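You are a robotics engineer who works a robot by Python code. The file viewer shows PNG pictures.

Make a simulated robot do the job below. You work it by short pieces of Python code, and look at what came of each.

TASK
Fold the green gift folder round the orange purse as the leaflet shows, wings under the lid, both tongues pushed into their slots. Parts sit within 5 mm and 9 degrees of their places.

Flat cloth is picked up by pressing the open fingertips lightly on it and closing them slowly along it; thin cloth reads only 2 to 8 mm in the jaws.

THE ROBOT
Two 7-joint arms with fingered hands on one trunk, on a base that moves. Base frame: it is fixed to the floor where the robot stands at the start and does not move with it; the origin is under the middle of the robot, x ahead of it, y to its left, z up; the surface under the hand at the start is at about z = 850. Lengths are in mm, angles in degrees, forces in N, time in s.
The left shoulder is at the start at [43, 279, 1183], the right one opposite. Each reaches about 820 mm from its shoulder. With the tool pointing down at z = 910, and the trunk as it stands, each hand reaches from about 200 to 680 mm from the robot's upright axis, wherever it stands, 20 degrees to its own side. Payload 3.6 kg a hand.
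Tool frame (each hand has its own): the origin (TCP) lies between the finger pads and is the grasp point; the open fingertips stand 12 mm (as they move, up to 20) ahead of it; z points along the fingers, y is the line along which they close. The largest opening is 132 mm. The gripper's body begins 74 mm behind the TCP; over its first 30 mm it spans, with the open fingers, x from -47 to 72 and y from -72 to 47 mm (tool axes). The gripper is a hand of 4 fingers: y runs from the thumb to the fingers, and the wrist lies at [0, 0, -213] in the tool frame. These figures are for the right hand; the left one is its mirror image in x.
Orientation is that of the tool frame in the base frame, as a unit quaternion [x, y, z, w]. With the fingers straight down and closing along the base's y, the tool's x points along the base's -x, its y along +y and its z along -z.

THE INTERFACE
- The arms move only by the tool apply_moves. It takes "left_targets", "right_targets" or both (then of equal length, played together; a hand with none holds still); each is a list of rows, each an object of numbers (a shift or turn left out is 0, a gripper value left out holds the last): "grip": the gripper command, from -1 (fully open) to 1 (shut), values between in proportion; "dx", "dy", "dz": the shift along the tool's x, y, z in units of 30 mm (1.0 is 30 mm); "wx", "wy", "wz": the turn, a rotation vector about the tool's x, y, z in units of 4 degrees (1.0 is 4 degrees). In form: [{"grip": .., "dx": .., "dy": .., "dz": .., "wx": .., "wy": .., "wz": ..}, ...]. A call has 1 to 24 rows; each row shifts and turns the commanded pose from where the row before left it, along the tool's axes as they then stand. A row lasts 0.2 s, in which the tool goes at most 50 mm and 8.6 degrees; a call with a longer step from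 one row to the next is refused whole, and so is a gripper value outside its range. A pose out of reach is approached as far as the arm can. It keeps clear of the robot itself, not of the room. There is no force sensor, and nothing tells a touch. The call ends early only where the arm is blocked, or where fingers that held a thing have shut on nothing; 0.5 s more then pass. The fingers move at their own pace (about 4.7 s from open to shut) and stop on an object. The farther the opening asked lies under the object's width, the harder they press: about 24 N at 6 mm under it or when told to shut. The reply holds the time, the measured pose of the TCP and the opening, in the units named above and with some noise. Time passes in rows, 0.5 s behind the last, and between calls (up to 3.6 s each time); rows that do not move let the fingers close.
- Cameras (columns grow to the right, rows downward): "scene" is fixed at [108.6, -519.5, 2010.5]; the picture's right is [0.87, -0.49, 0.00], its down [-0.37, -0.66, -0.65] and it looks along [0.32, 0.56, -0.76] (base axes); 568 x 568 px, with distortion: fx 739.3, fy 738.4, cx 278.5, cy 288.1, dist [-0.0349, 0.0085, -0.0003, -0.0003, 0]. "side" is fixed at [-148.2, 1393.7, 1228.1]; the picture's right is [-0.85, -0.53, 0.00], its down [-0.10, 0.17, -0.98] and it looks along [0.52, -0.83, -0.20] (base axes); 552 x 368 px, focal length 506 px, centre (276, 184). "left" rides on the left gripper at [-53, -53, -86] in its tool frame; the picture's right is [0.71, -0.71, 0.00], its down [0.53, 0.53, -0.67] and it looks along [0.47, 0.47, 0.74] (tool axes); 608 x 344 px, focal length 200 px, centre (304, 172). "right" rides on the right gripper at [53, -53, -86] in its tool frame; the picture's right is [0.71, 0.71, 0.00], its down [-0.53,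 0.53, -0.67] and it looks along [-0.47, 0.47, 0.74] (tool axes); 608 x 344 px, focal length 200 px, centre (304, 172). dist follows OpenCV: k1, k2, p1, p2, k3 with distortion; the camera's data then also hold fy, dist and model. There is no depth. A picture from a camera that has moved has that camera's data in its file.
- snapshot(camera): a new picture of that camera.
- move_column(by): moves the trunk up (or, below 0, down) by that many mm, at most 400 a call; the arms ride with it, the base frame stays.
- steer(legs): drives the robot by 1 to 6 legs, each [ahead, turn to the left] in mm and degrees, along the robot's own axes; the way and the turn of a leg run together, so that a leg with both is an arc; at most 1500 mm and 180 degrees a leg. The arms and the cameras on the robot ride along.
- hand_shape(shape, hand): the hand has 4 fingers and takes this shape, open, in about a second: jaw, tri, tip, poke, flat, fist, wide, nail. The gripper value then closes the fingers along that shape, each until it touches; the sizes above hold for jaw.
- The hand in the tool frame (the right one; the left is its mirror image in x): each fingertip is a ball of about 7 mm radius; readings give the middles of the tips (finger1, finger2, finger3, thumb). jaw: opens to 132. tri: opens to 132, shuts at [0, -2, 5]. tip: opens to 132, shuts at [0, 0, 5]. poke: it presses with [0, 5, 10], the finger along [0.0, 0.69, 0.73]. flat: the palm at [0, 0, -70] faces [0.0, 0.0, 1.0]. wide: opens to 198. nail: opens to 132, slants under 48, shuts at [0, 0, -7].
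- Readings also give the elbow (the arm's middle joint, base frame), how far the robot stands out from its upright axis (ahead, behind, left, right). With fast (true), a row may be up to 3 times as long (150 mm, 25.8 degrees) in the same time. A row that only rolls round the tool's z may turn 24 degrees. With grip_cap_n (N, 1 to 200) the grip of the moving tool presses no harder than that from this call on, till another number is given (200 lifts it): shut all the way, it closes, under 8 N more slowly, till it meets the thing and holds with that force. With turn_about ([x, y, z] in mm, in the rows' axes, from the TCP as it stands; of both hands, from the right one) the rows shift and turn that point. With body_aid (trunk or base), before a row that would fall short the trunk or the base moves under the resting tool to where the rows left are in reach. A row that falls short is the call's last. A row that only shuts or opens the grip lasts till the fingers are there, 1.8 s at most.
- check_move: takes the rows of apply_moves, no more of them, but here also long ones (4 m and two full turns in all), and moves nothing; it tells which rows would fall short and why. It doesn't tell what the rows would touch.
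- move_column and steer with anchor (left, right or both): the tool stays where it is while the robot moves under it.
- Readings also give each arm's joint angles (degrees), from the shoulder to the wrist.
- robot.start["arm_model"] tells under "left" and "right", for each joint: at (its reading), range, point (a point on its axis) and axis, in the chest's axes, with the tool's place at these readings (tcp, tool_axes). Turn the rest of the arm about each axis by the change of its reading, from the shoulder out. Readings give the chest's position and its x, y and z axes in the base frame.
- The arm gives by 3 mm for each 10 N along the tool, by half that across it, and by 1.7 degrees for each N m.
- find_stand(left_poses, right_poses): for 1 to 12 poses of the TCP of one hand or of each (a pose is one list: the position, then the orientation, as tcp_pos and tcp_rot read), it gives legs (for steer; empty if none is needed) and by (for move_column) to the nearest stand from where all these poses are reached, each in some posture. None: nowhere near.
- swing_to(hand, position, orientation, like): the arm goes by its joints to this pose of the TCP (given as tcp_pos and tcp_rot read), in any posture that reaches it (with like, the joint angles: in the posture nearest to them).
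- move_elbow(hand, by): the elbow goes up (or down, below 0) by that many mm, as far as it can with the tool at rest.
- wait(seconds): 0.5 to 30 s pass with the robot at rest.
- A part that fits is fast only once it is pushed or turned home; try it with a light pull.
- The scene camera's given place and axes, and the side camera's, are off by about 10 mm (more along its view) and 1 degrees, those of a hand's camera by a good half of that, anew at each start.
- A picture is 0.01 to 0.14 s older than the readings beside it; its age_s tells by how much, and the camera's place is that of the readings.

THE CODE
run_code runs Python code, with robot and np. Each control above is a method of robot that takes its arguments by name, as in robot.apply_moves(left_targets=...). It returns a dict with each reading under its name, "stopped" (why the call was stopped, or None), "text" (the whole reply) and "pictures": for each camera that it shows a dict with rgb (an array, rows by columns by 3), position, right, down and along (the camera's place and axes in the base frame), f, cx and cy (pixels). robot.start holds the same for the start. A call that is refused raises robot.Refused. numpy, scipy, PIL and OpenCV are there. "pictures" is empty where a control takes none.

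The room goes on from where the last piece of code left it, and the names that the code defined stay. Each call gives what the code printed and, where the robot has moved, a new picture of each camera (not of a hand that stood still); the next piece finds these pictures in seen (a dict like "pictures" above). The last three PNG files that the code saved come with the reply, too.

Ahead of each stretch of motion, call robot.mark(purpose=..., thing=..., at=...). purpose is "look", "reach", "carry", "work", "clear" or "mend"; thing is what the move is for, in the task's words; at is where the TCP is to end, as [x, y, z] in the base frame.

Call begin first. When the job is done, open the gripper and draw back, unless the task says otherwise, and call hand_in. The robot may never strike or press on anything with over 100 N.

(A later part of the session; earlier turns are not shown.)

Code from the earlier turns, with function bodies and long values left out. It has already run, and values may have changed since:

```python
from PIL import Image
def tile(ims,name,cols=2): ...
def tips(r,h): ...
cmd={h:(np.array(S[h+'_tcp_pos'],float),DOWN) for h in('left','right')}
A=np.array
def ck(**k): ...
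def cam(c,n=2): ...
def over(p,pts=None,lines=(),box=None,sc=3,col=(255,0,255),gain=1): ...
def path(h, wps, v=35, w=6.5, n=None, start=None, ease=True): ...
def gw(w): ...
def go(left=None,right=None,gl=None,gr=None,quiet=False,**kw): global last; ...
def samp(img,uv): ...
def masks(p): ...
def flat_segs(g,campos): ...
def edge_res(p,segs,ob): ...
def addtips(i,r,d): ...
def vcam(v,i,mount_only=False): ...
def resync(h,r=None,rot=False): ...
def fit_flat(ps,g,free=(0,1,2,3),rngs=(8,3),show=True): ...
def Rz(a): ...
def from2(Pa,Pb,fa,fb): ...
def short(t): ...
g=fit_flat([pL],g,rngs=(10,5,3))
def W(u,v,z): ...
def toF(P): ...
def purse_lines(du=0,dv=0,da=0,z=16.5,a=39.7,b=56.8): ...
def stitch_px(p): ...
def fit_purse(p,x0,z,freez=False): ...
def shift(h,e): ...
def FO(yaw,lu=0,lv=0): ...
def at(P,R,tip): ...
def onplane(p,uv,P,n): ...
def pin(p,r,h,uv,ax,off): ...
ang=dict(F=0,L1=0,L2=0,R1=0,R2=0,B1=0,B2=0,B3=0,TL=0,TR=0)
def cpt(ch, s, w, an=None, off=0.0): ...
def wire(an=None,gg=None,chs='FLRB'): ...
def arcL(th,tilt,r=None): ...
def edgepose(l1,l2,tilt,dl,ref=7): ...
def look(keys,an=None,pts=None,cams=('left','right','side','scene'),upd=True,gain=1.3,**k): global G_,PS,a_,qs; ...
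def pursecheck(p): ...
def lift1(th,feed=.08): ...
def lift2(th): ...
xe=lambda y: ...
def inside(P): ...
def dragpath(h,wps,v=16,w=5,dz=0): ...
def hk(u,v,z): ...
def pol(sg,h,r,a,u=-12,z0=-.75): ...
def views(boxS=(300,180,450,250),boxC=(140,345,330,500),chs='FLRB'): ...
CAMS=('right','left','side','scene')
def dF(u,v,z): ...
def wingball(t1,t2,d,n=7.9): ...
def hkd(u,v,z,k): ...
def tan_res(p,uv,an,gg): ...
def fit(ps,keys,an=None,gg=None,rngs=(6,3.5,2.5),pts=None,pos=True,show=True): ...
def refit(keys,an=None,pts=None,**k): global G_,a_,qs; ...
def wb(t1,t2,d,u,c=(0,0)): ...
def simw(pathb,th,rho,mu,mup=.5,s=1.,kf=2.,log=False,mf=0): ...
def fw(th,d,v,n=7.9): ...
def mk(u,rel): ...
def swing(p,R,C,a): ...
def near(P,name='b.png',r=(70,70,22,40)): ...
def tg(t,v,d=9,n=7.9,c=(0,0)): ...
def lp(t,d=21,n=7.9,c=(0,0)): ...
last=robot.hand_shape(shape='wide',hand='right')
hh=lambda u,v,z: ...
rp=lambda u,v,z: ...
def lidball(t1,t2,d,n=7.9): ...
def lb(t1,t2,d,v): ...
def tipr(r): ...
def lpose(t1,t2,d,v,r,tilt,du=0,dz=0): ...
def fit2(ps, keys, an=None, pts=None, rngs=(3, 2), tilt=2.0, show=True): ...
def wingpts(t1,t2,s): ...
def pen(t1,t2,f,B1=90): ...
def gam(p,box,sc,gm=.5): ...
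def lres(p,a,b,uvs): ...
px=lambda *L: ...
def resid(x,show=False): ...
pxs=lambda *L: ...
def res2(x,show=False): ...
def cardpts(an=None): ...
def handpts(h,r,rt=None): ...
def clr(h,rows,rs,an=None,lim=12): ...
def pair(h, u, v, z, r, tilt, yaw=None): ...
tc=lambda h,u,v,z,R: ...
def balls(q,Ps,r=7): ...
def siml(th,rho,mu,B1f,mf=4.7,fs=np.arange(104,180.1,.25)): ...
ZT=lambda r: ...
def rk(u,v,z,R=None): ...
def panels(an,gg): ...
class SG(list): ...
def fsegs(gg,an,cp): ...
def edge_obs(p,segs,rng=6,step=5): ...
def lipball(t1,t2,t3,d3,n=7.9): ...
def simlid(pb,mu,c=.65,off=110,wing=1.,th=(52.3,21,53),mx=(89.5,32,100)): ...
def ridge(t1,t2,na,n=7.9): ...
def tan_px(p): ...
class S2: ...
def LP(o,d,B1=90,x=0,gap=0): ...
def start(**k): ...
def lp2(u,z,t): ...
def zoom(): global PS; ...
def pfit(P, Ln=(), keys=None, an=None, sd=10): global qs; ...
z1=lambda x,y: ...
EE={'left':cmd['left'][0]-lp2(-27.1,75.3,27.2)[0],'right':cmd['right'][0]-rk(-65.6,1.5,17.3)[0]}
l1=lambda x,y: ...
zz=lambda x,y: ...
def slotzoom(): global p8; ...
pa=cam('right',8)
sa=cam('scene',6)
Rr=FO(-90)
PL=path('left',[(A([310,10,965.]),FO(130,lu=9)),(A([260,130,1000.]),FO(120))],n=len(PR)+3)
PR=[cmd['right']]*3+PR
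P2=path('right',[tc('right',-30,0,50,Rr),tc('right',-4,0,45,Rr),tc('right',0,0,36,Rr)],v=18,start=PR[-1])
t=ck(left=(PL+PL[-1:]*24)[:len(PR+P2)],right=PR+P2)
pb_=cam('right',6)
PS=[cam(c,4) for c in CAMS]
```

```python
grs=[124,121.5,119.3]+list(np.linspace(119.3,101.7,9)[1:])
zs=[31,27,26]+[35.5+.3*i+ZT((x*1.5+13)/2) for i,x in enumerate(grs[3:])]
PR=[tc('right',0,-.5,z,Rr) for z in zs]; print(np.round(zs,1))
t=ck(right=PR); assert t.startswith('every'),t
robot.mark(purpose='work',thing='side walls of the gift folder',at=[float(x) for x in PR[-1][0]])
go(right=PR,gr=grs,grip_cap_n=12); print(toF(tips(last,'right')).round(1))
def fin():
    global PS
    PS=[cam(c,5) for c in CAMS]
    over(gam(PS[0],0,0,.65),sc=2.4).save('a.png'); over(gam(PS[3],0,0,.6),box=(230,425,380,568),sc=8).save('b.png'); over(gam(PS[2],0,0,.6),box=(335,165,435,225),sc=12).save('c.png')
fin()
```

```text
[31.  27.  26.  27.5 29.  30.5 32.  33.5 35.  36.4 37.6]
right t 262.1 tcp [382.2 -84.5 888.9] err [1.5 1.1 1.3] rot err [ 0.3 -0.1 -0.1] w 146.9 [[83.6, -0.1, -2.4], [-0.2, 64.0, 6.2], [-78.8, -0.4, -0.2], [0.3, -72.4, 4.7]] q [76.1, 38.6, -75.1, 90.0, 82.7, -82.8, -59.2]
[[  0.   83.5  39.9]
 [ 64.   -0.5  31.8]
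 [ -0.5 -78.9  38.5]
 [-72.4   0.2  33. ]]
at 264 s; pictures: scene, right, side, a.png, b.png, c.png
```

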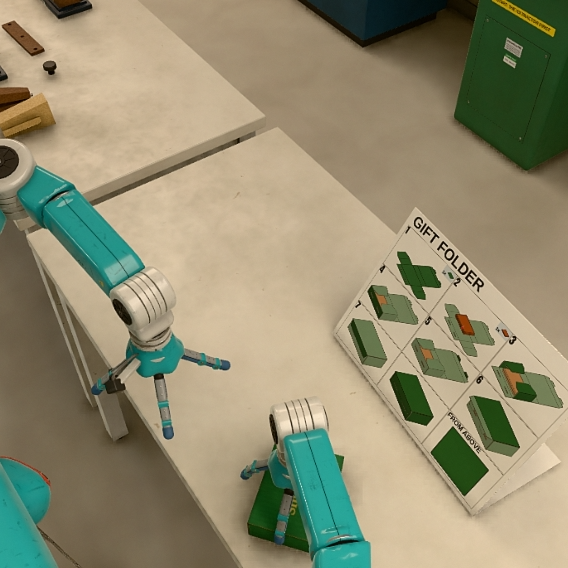

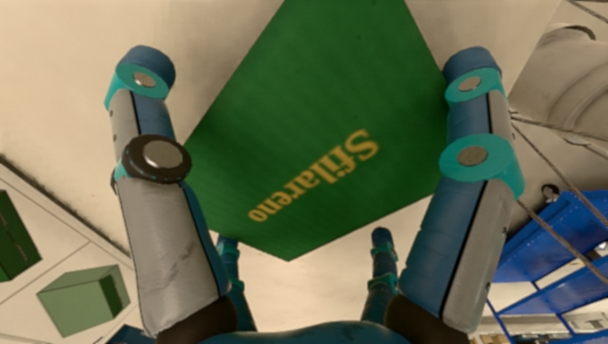

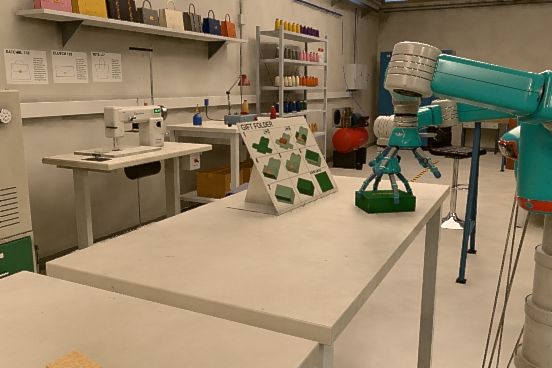

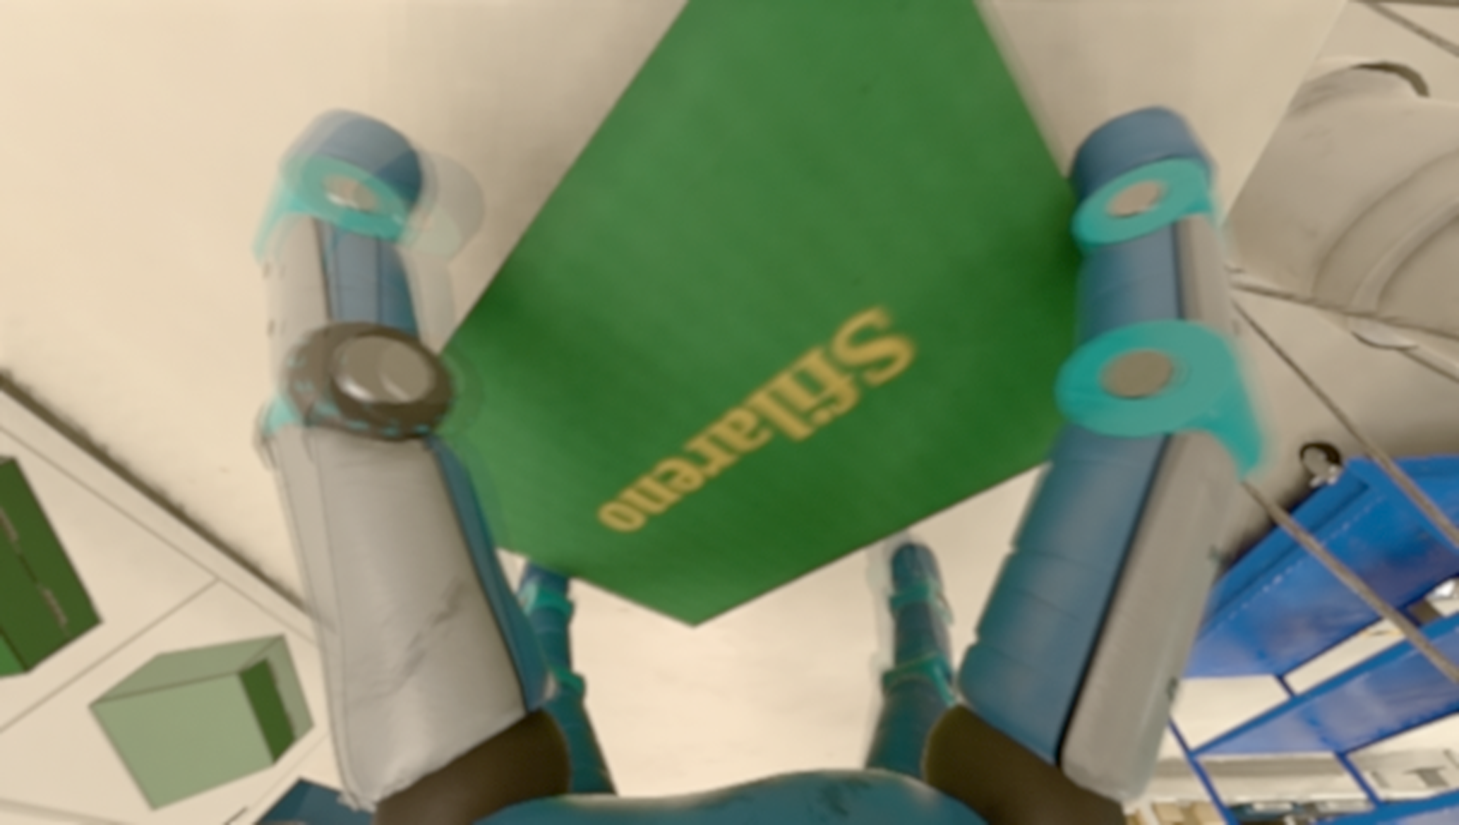

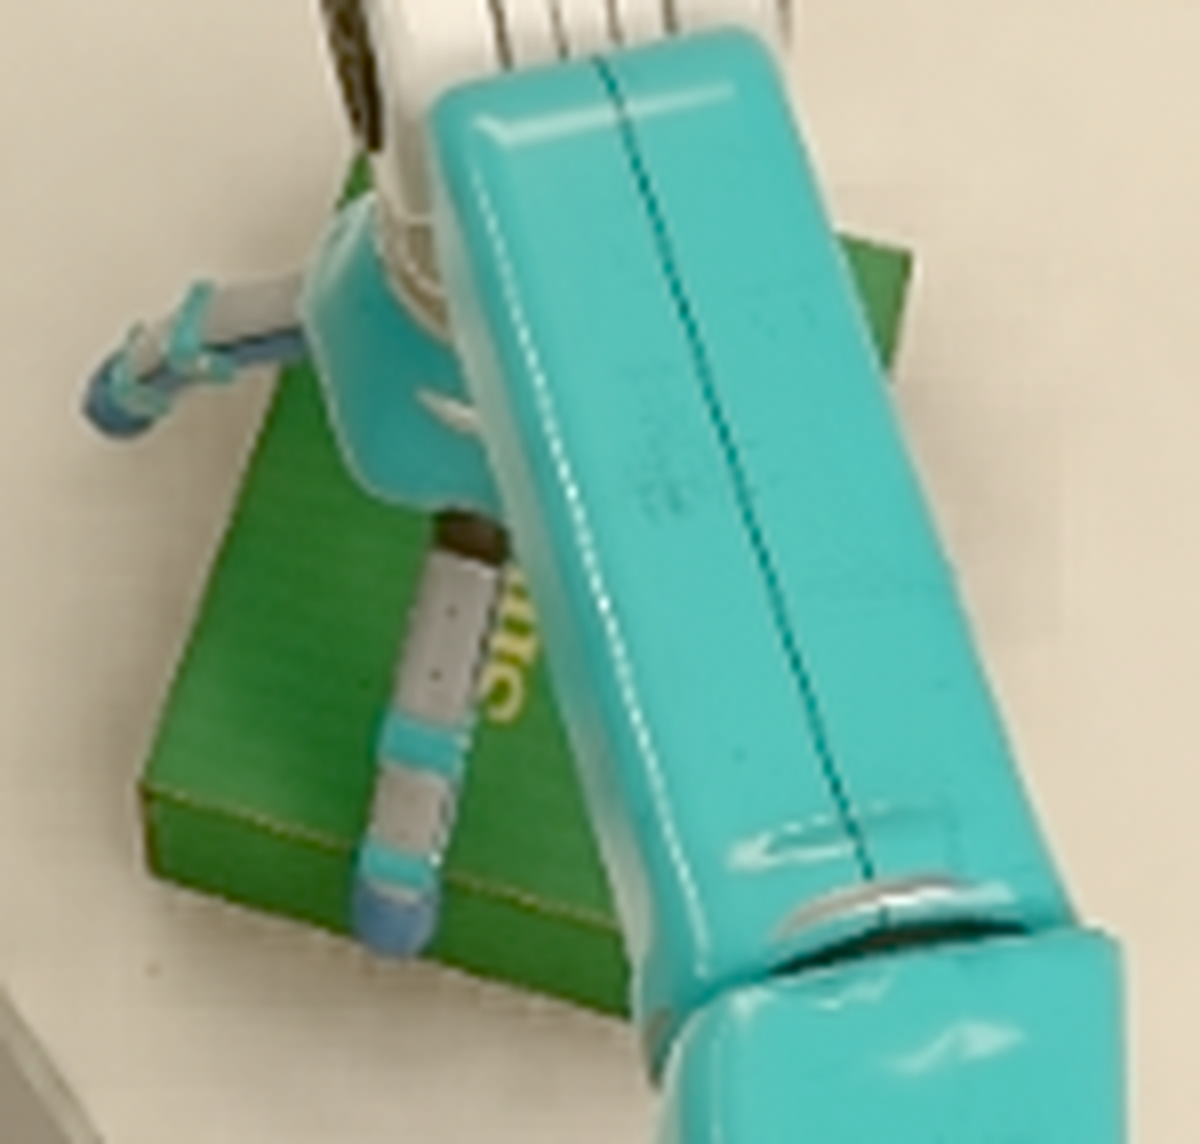

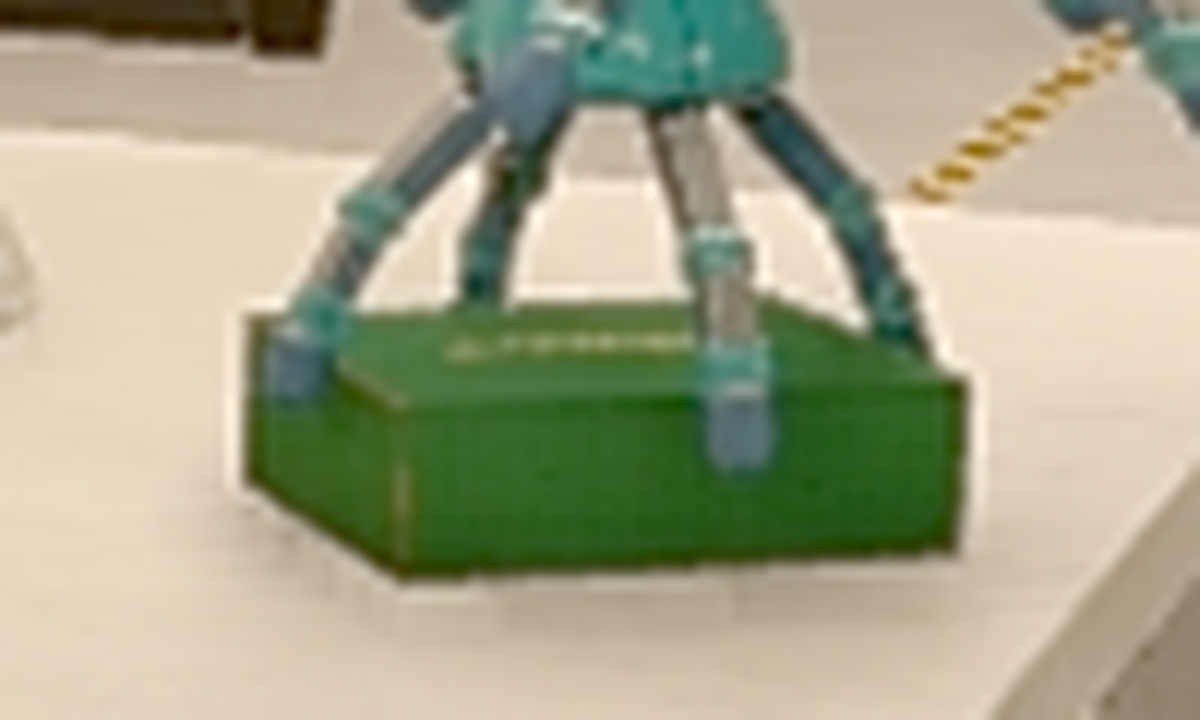

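```python
PR=[tc('right',0,-.5,z,Rr) for z in(37.7,37.8,38,39)]
PR+=path('right',[tc('right',-6,0,70,Rr),tc('right',-70,20,115,Rr),tc('right',-165,50,130,Rr)],v=26,start=PR[-1])
t=ck(right=PR); assert t.startswith('every'),t
robot.mark(purpose='clear',thing='gift folder',at=[float(x) for x in PR[-1][0]])
go(right=PR,gr=132,grip_cap_n=200); fin()
```

```text
right t 270.6 tcp [ 460.  -238.5  981.6] err [2.7 1.6 1.6] rot err [ 0.4 -0.1 -0.1] w 196.4 [[104.0, -0.4, -18.5], [-0.1, 102.2, -14.0], [-102.0, 0.2, -14.5], [0.2, -105.2, -18.8]] q [78.0, 57.1, -68.4, 82.3, 91.4, -89.8, -84.3]
at 273 s; pictures: scene, right, side, a.png, b.png, c.png
```

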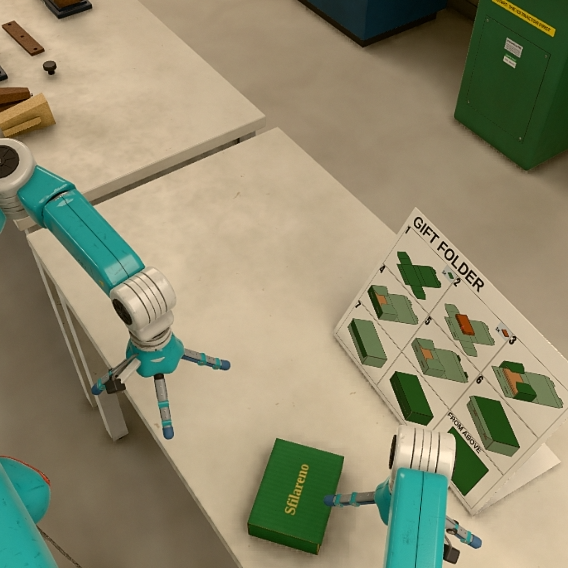

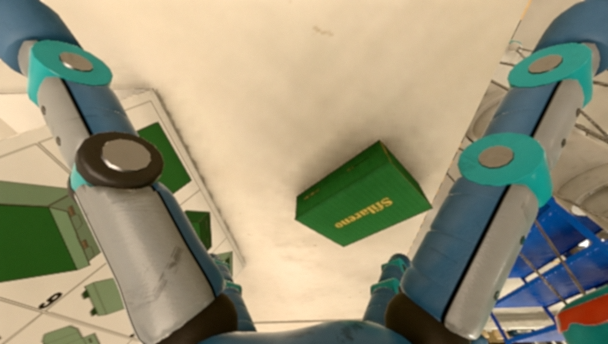

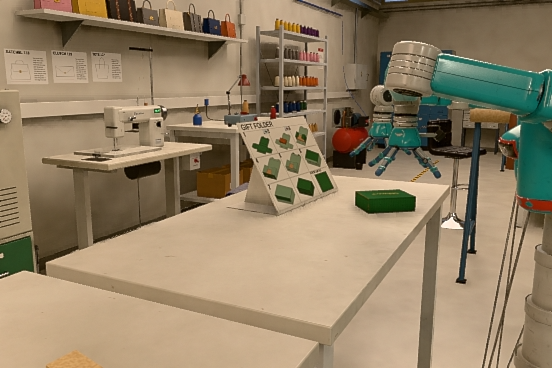

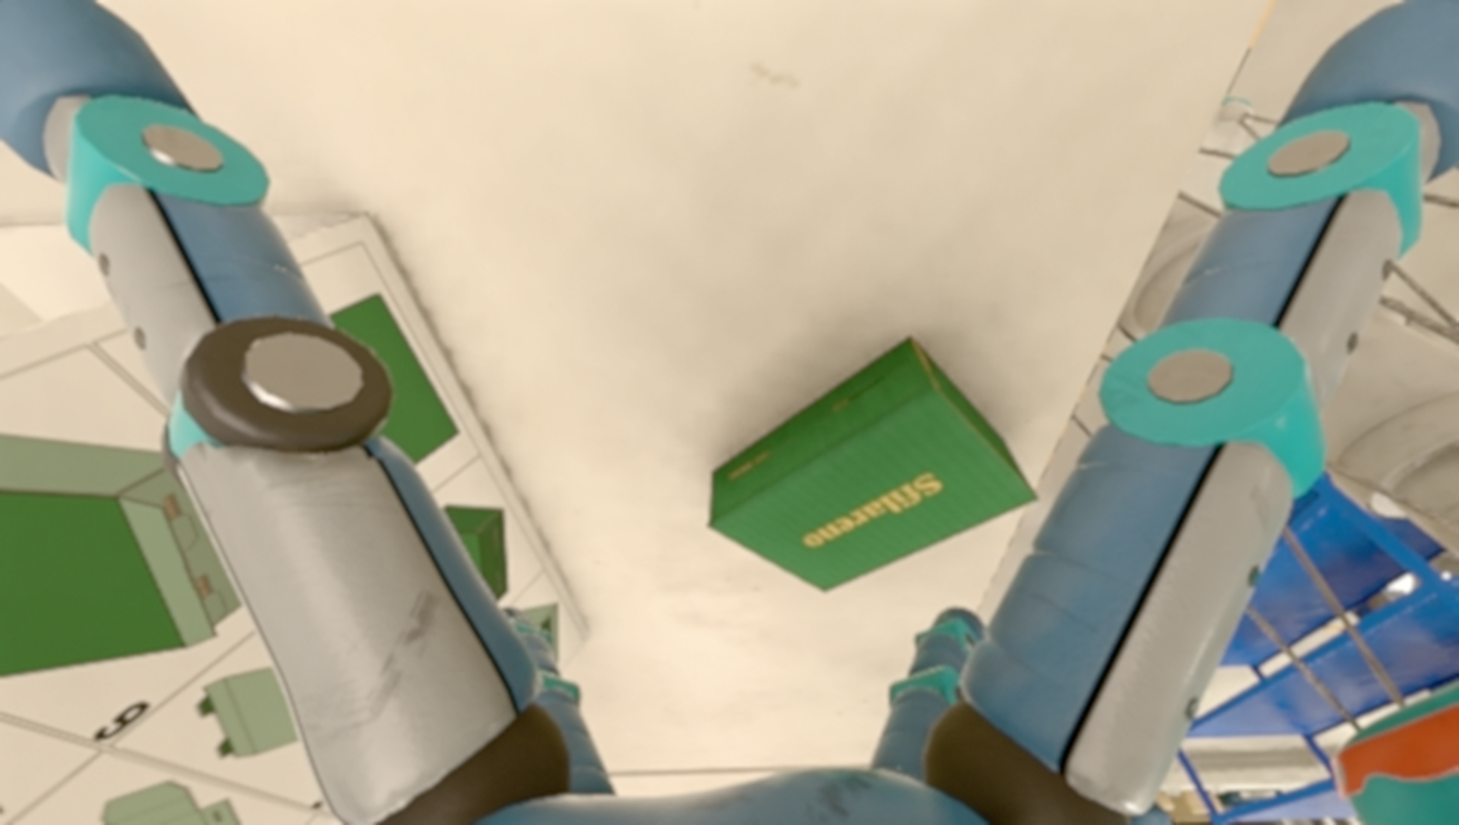

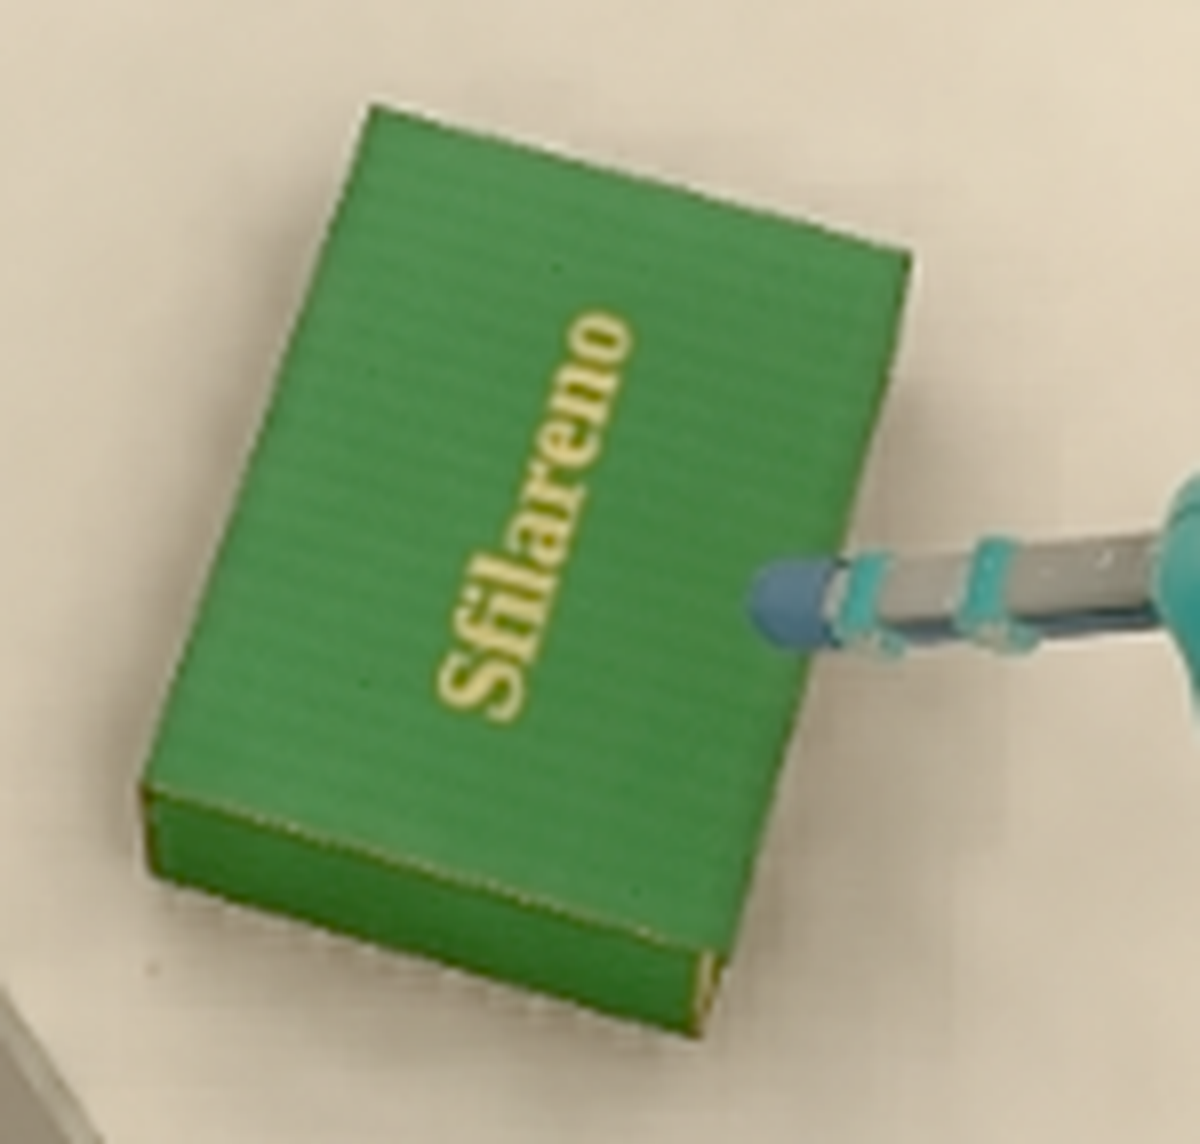

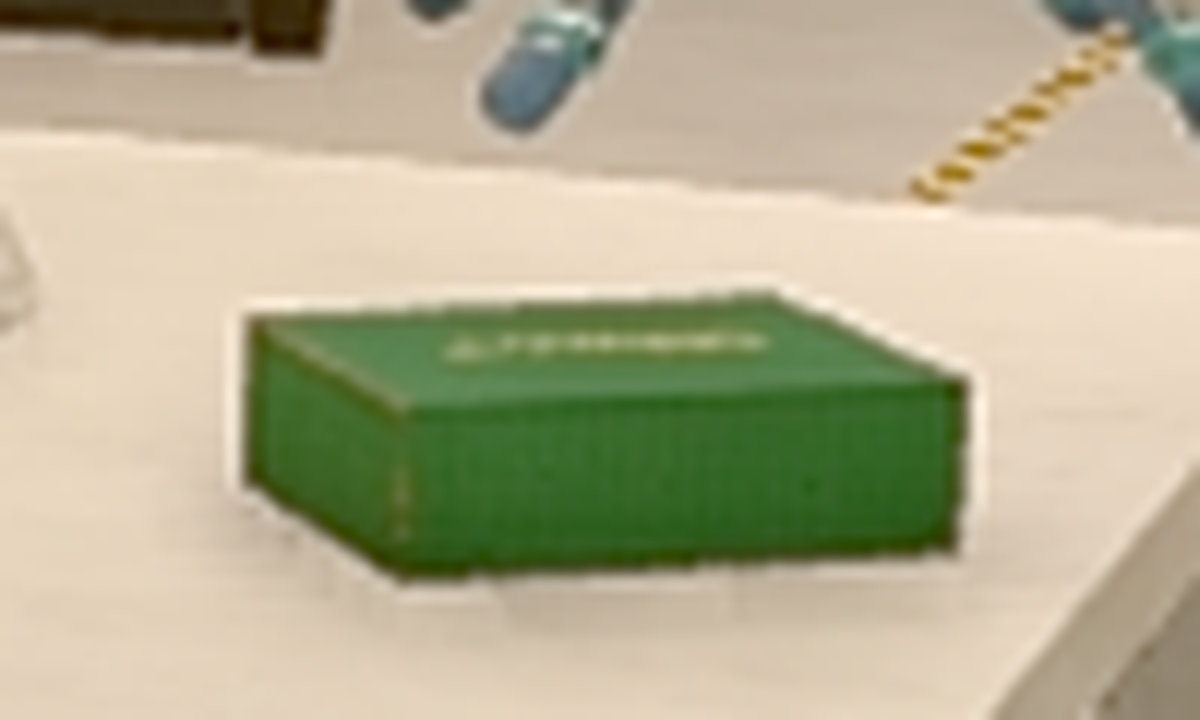

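```python
old=PS; PS=[cam(c,6) for c in CAMS]
print('change',[float(np.percentile(np.abs(a['rgb'].astype(float)-b['rgb'])[y0:y1,x0:x1],99.9)) for a,b,(x0,y0,x1,y1) in zip(old[2:],PS[2:],((350,185,420,218),(240,430,350,560)))])
print(toF(tips(last,'right')).round(0),toF(tips(last,'left')).round(0))
tile([Image.fromarray(robot.start['pictures']['scene']['rgb']),Image.fromarray(PS[3]['rgb'])],'b.png',2)
over(gam(PS[0],0,0,.55),box=(285,130,440,255),sc=9).save('a.png')
```

```text
change [2.0, 26.0]
[[-166.  153.  148.]
 [ -63.   49.  145.]
 [-165.  -53.  146.]
 [-271.   50.  149.]] [[ 190.   29.  163.]
 [ 151. -111.  164.]
 [ 293. -149.  165.]
 [ 326.  -10.  159.]]
at 277 s; pictures: b.png, a.png
```

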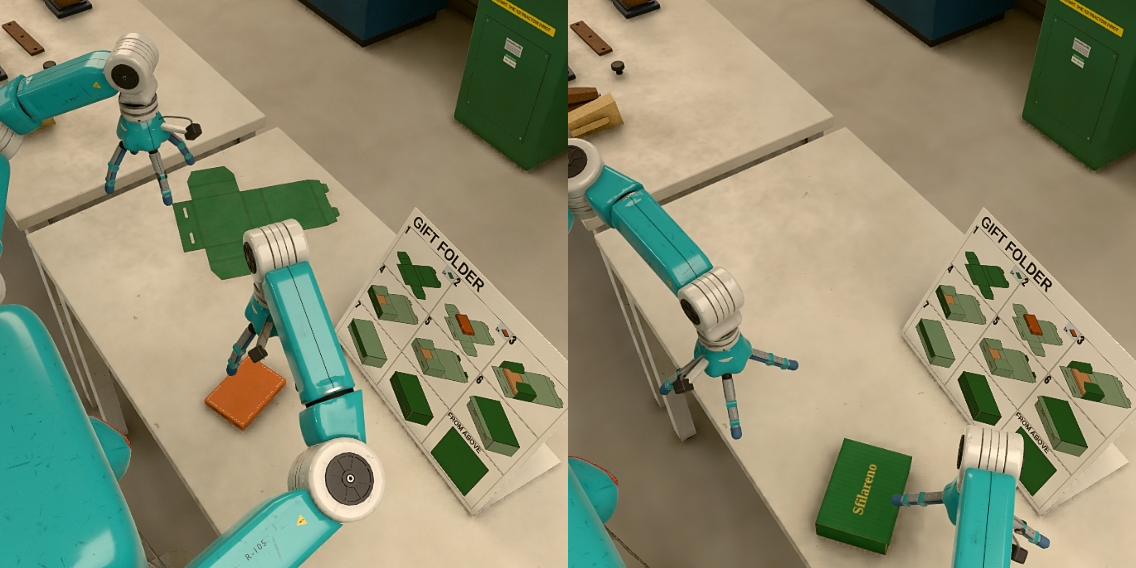

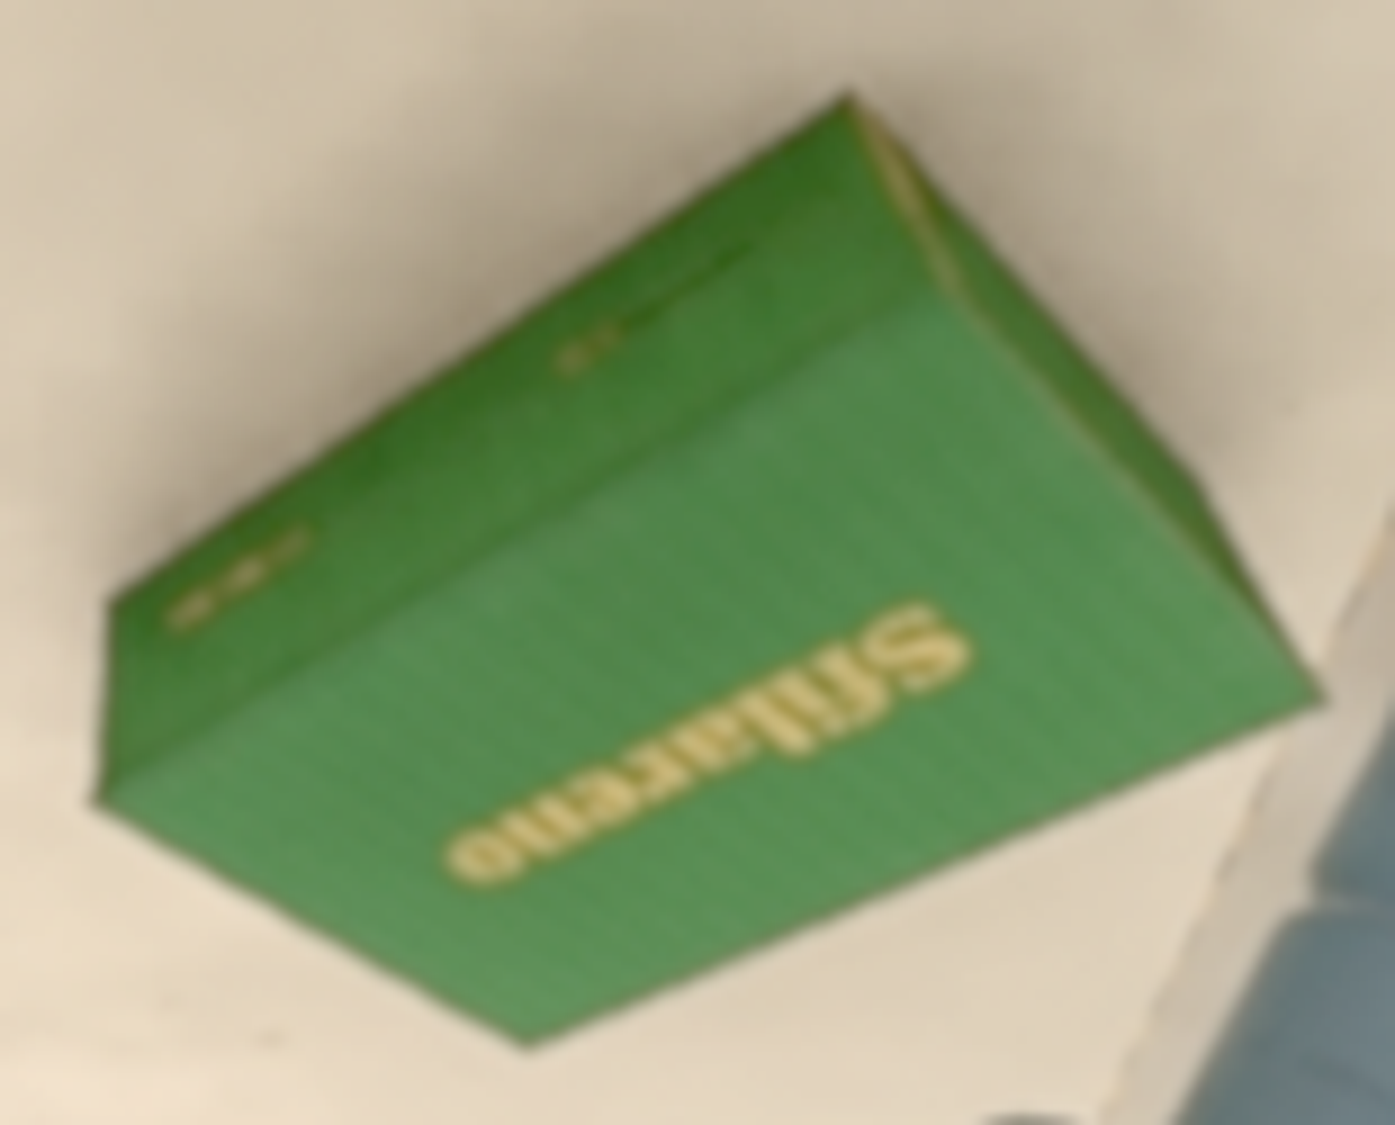

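Request:
hand_in()

```text
Handed in.
```

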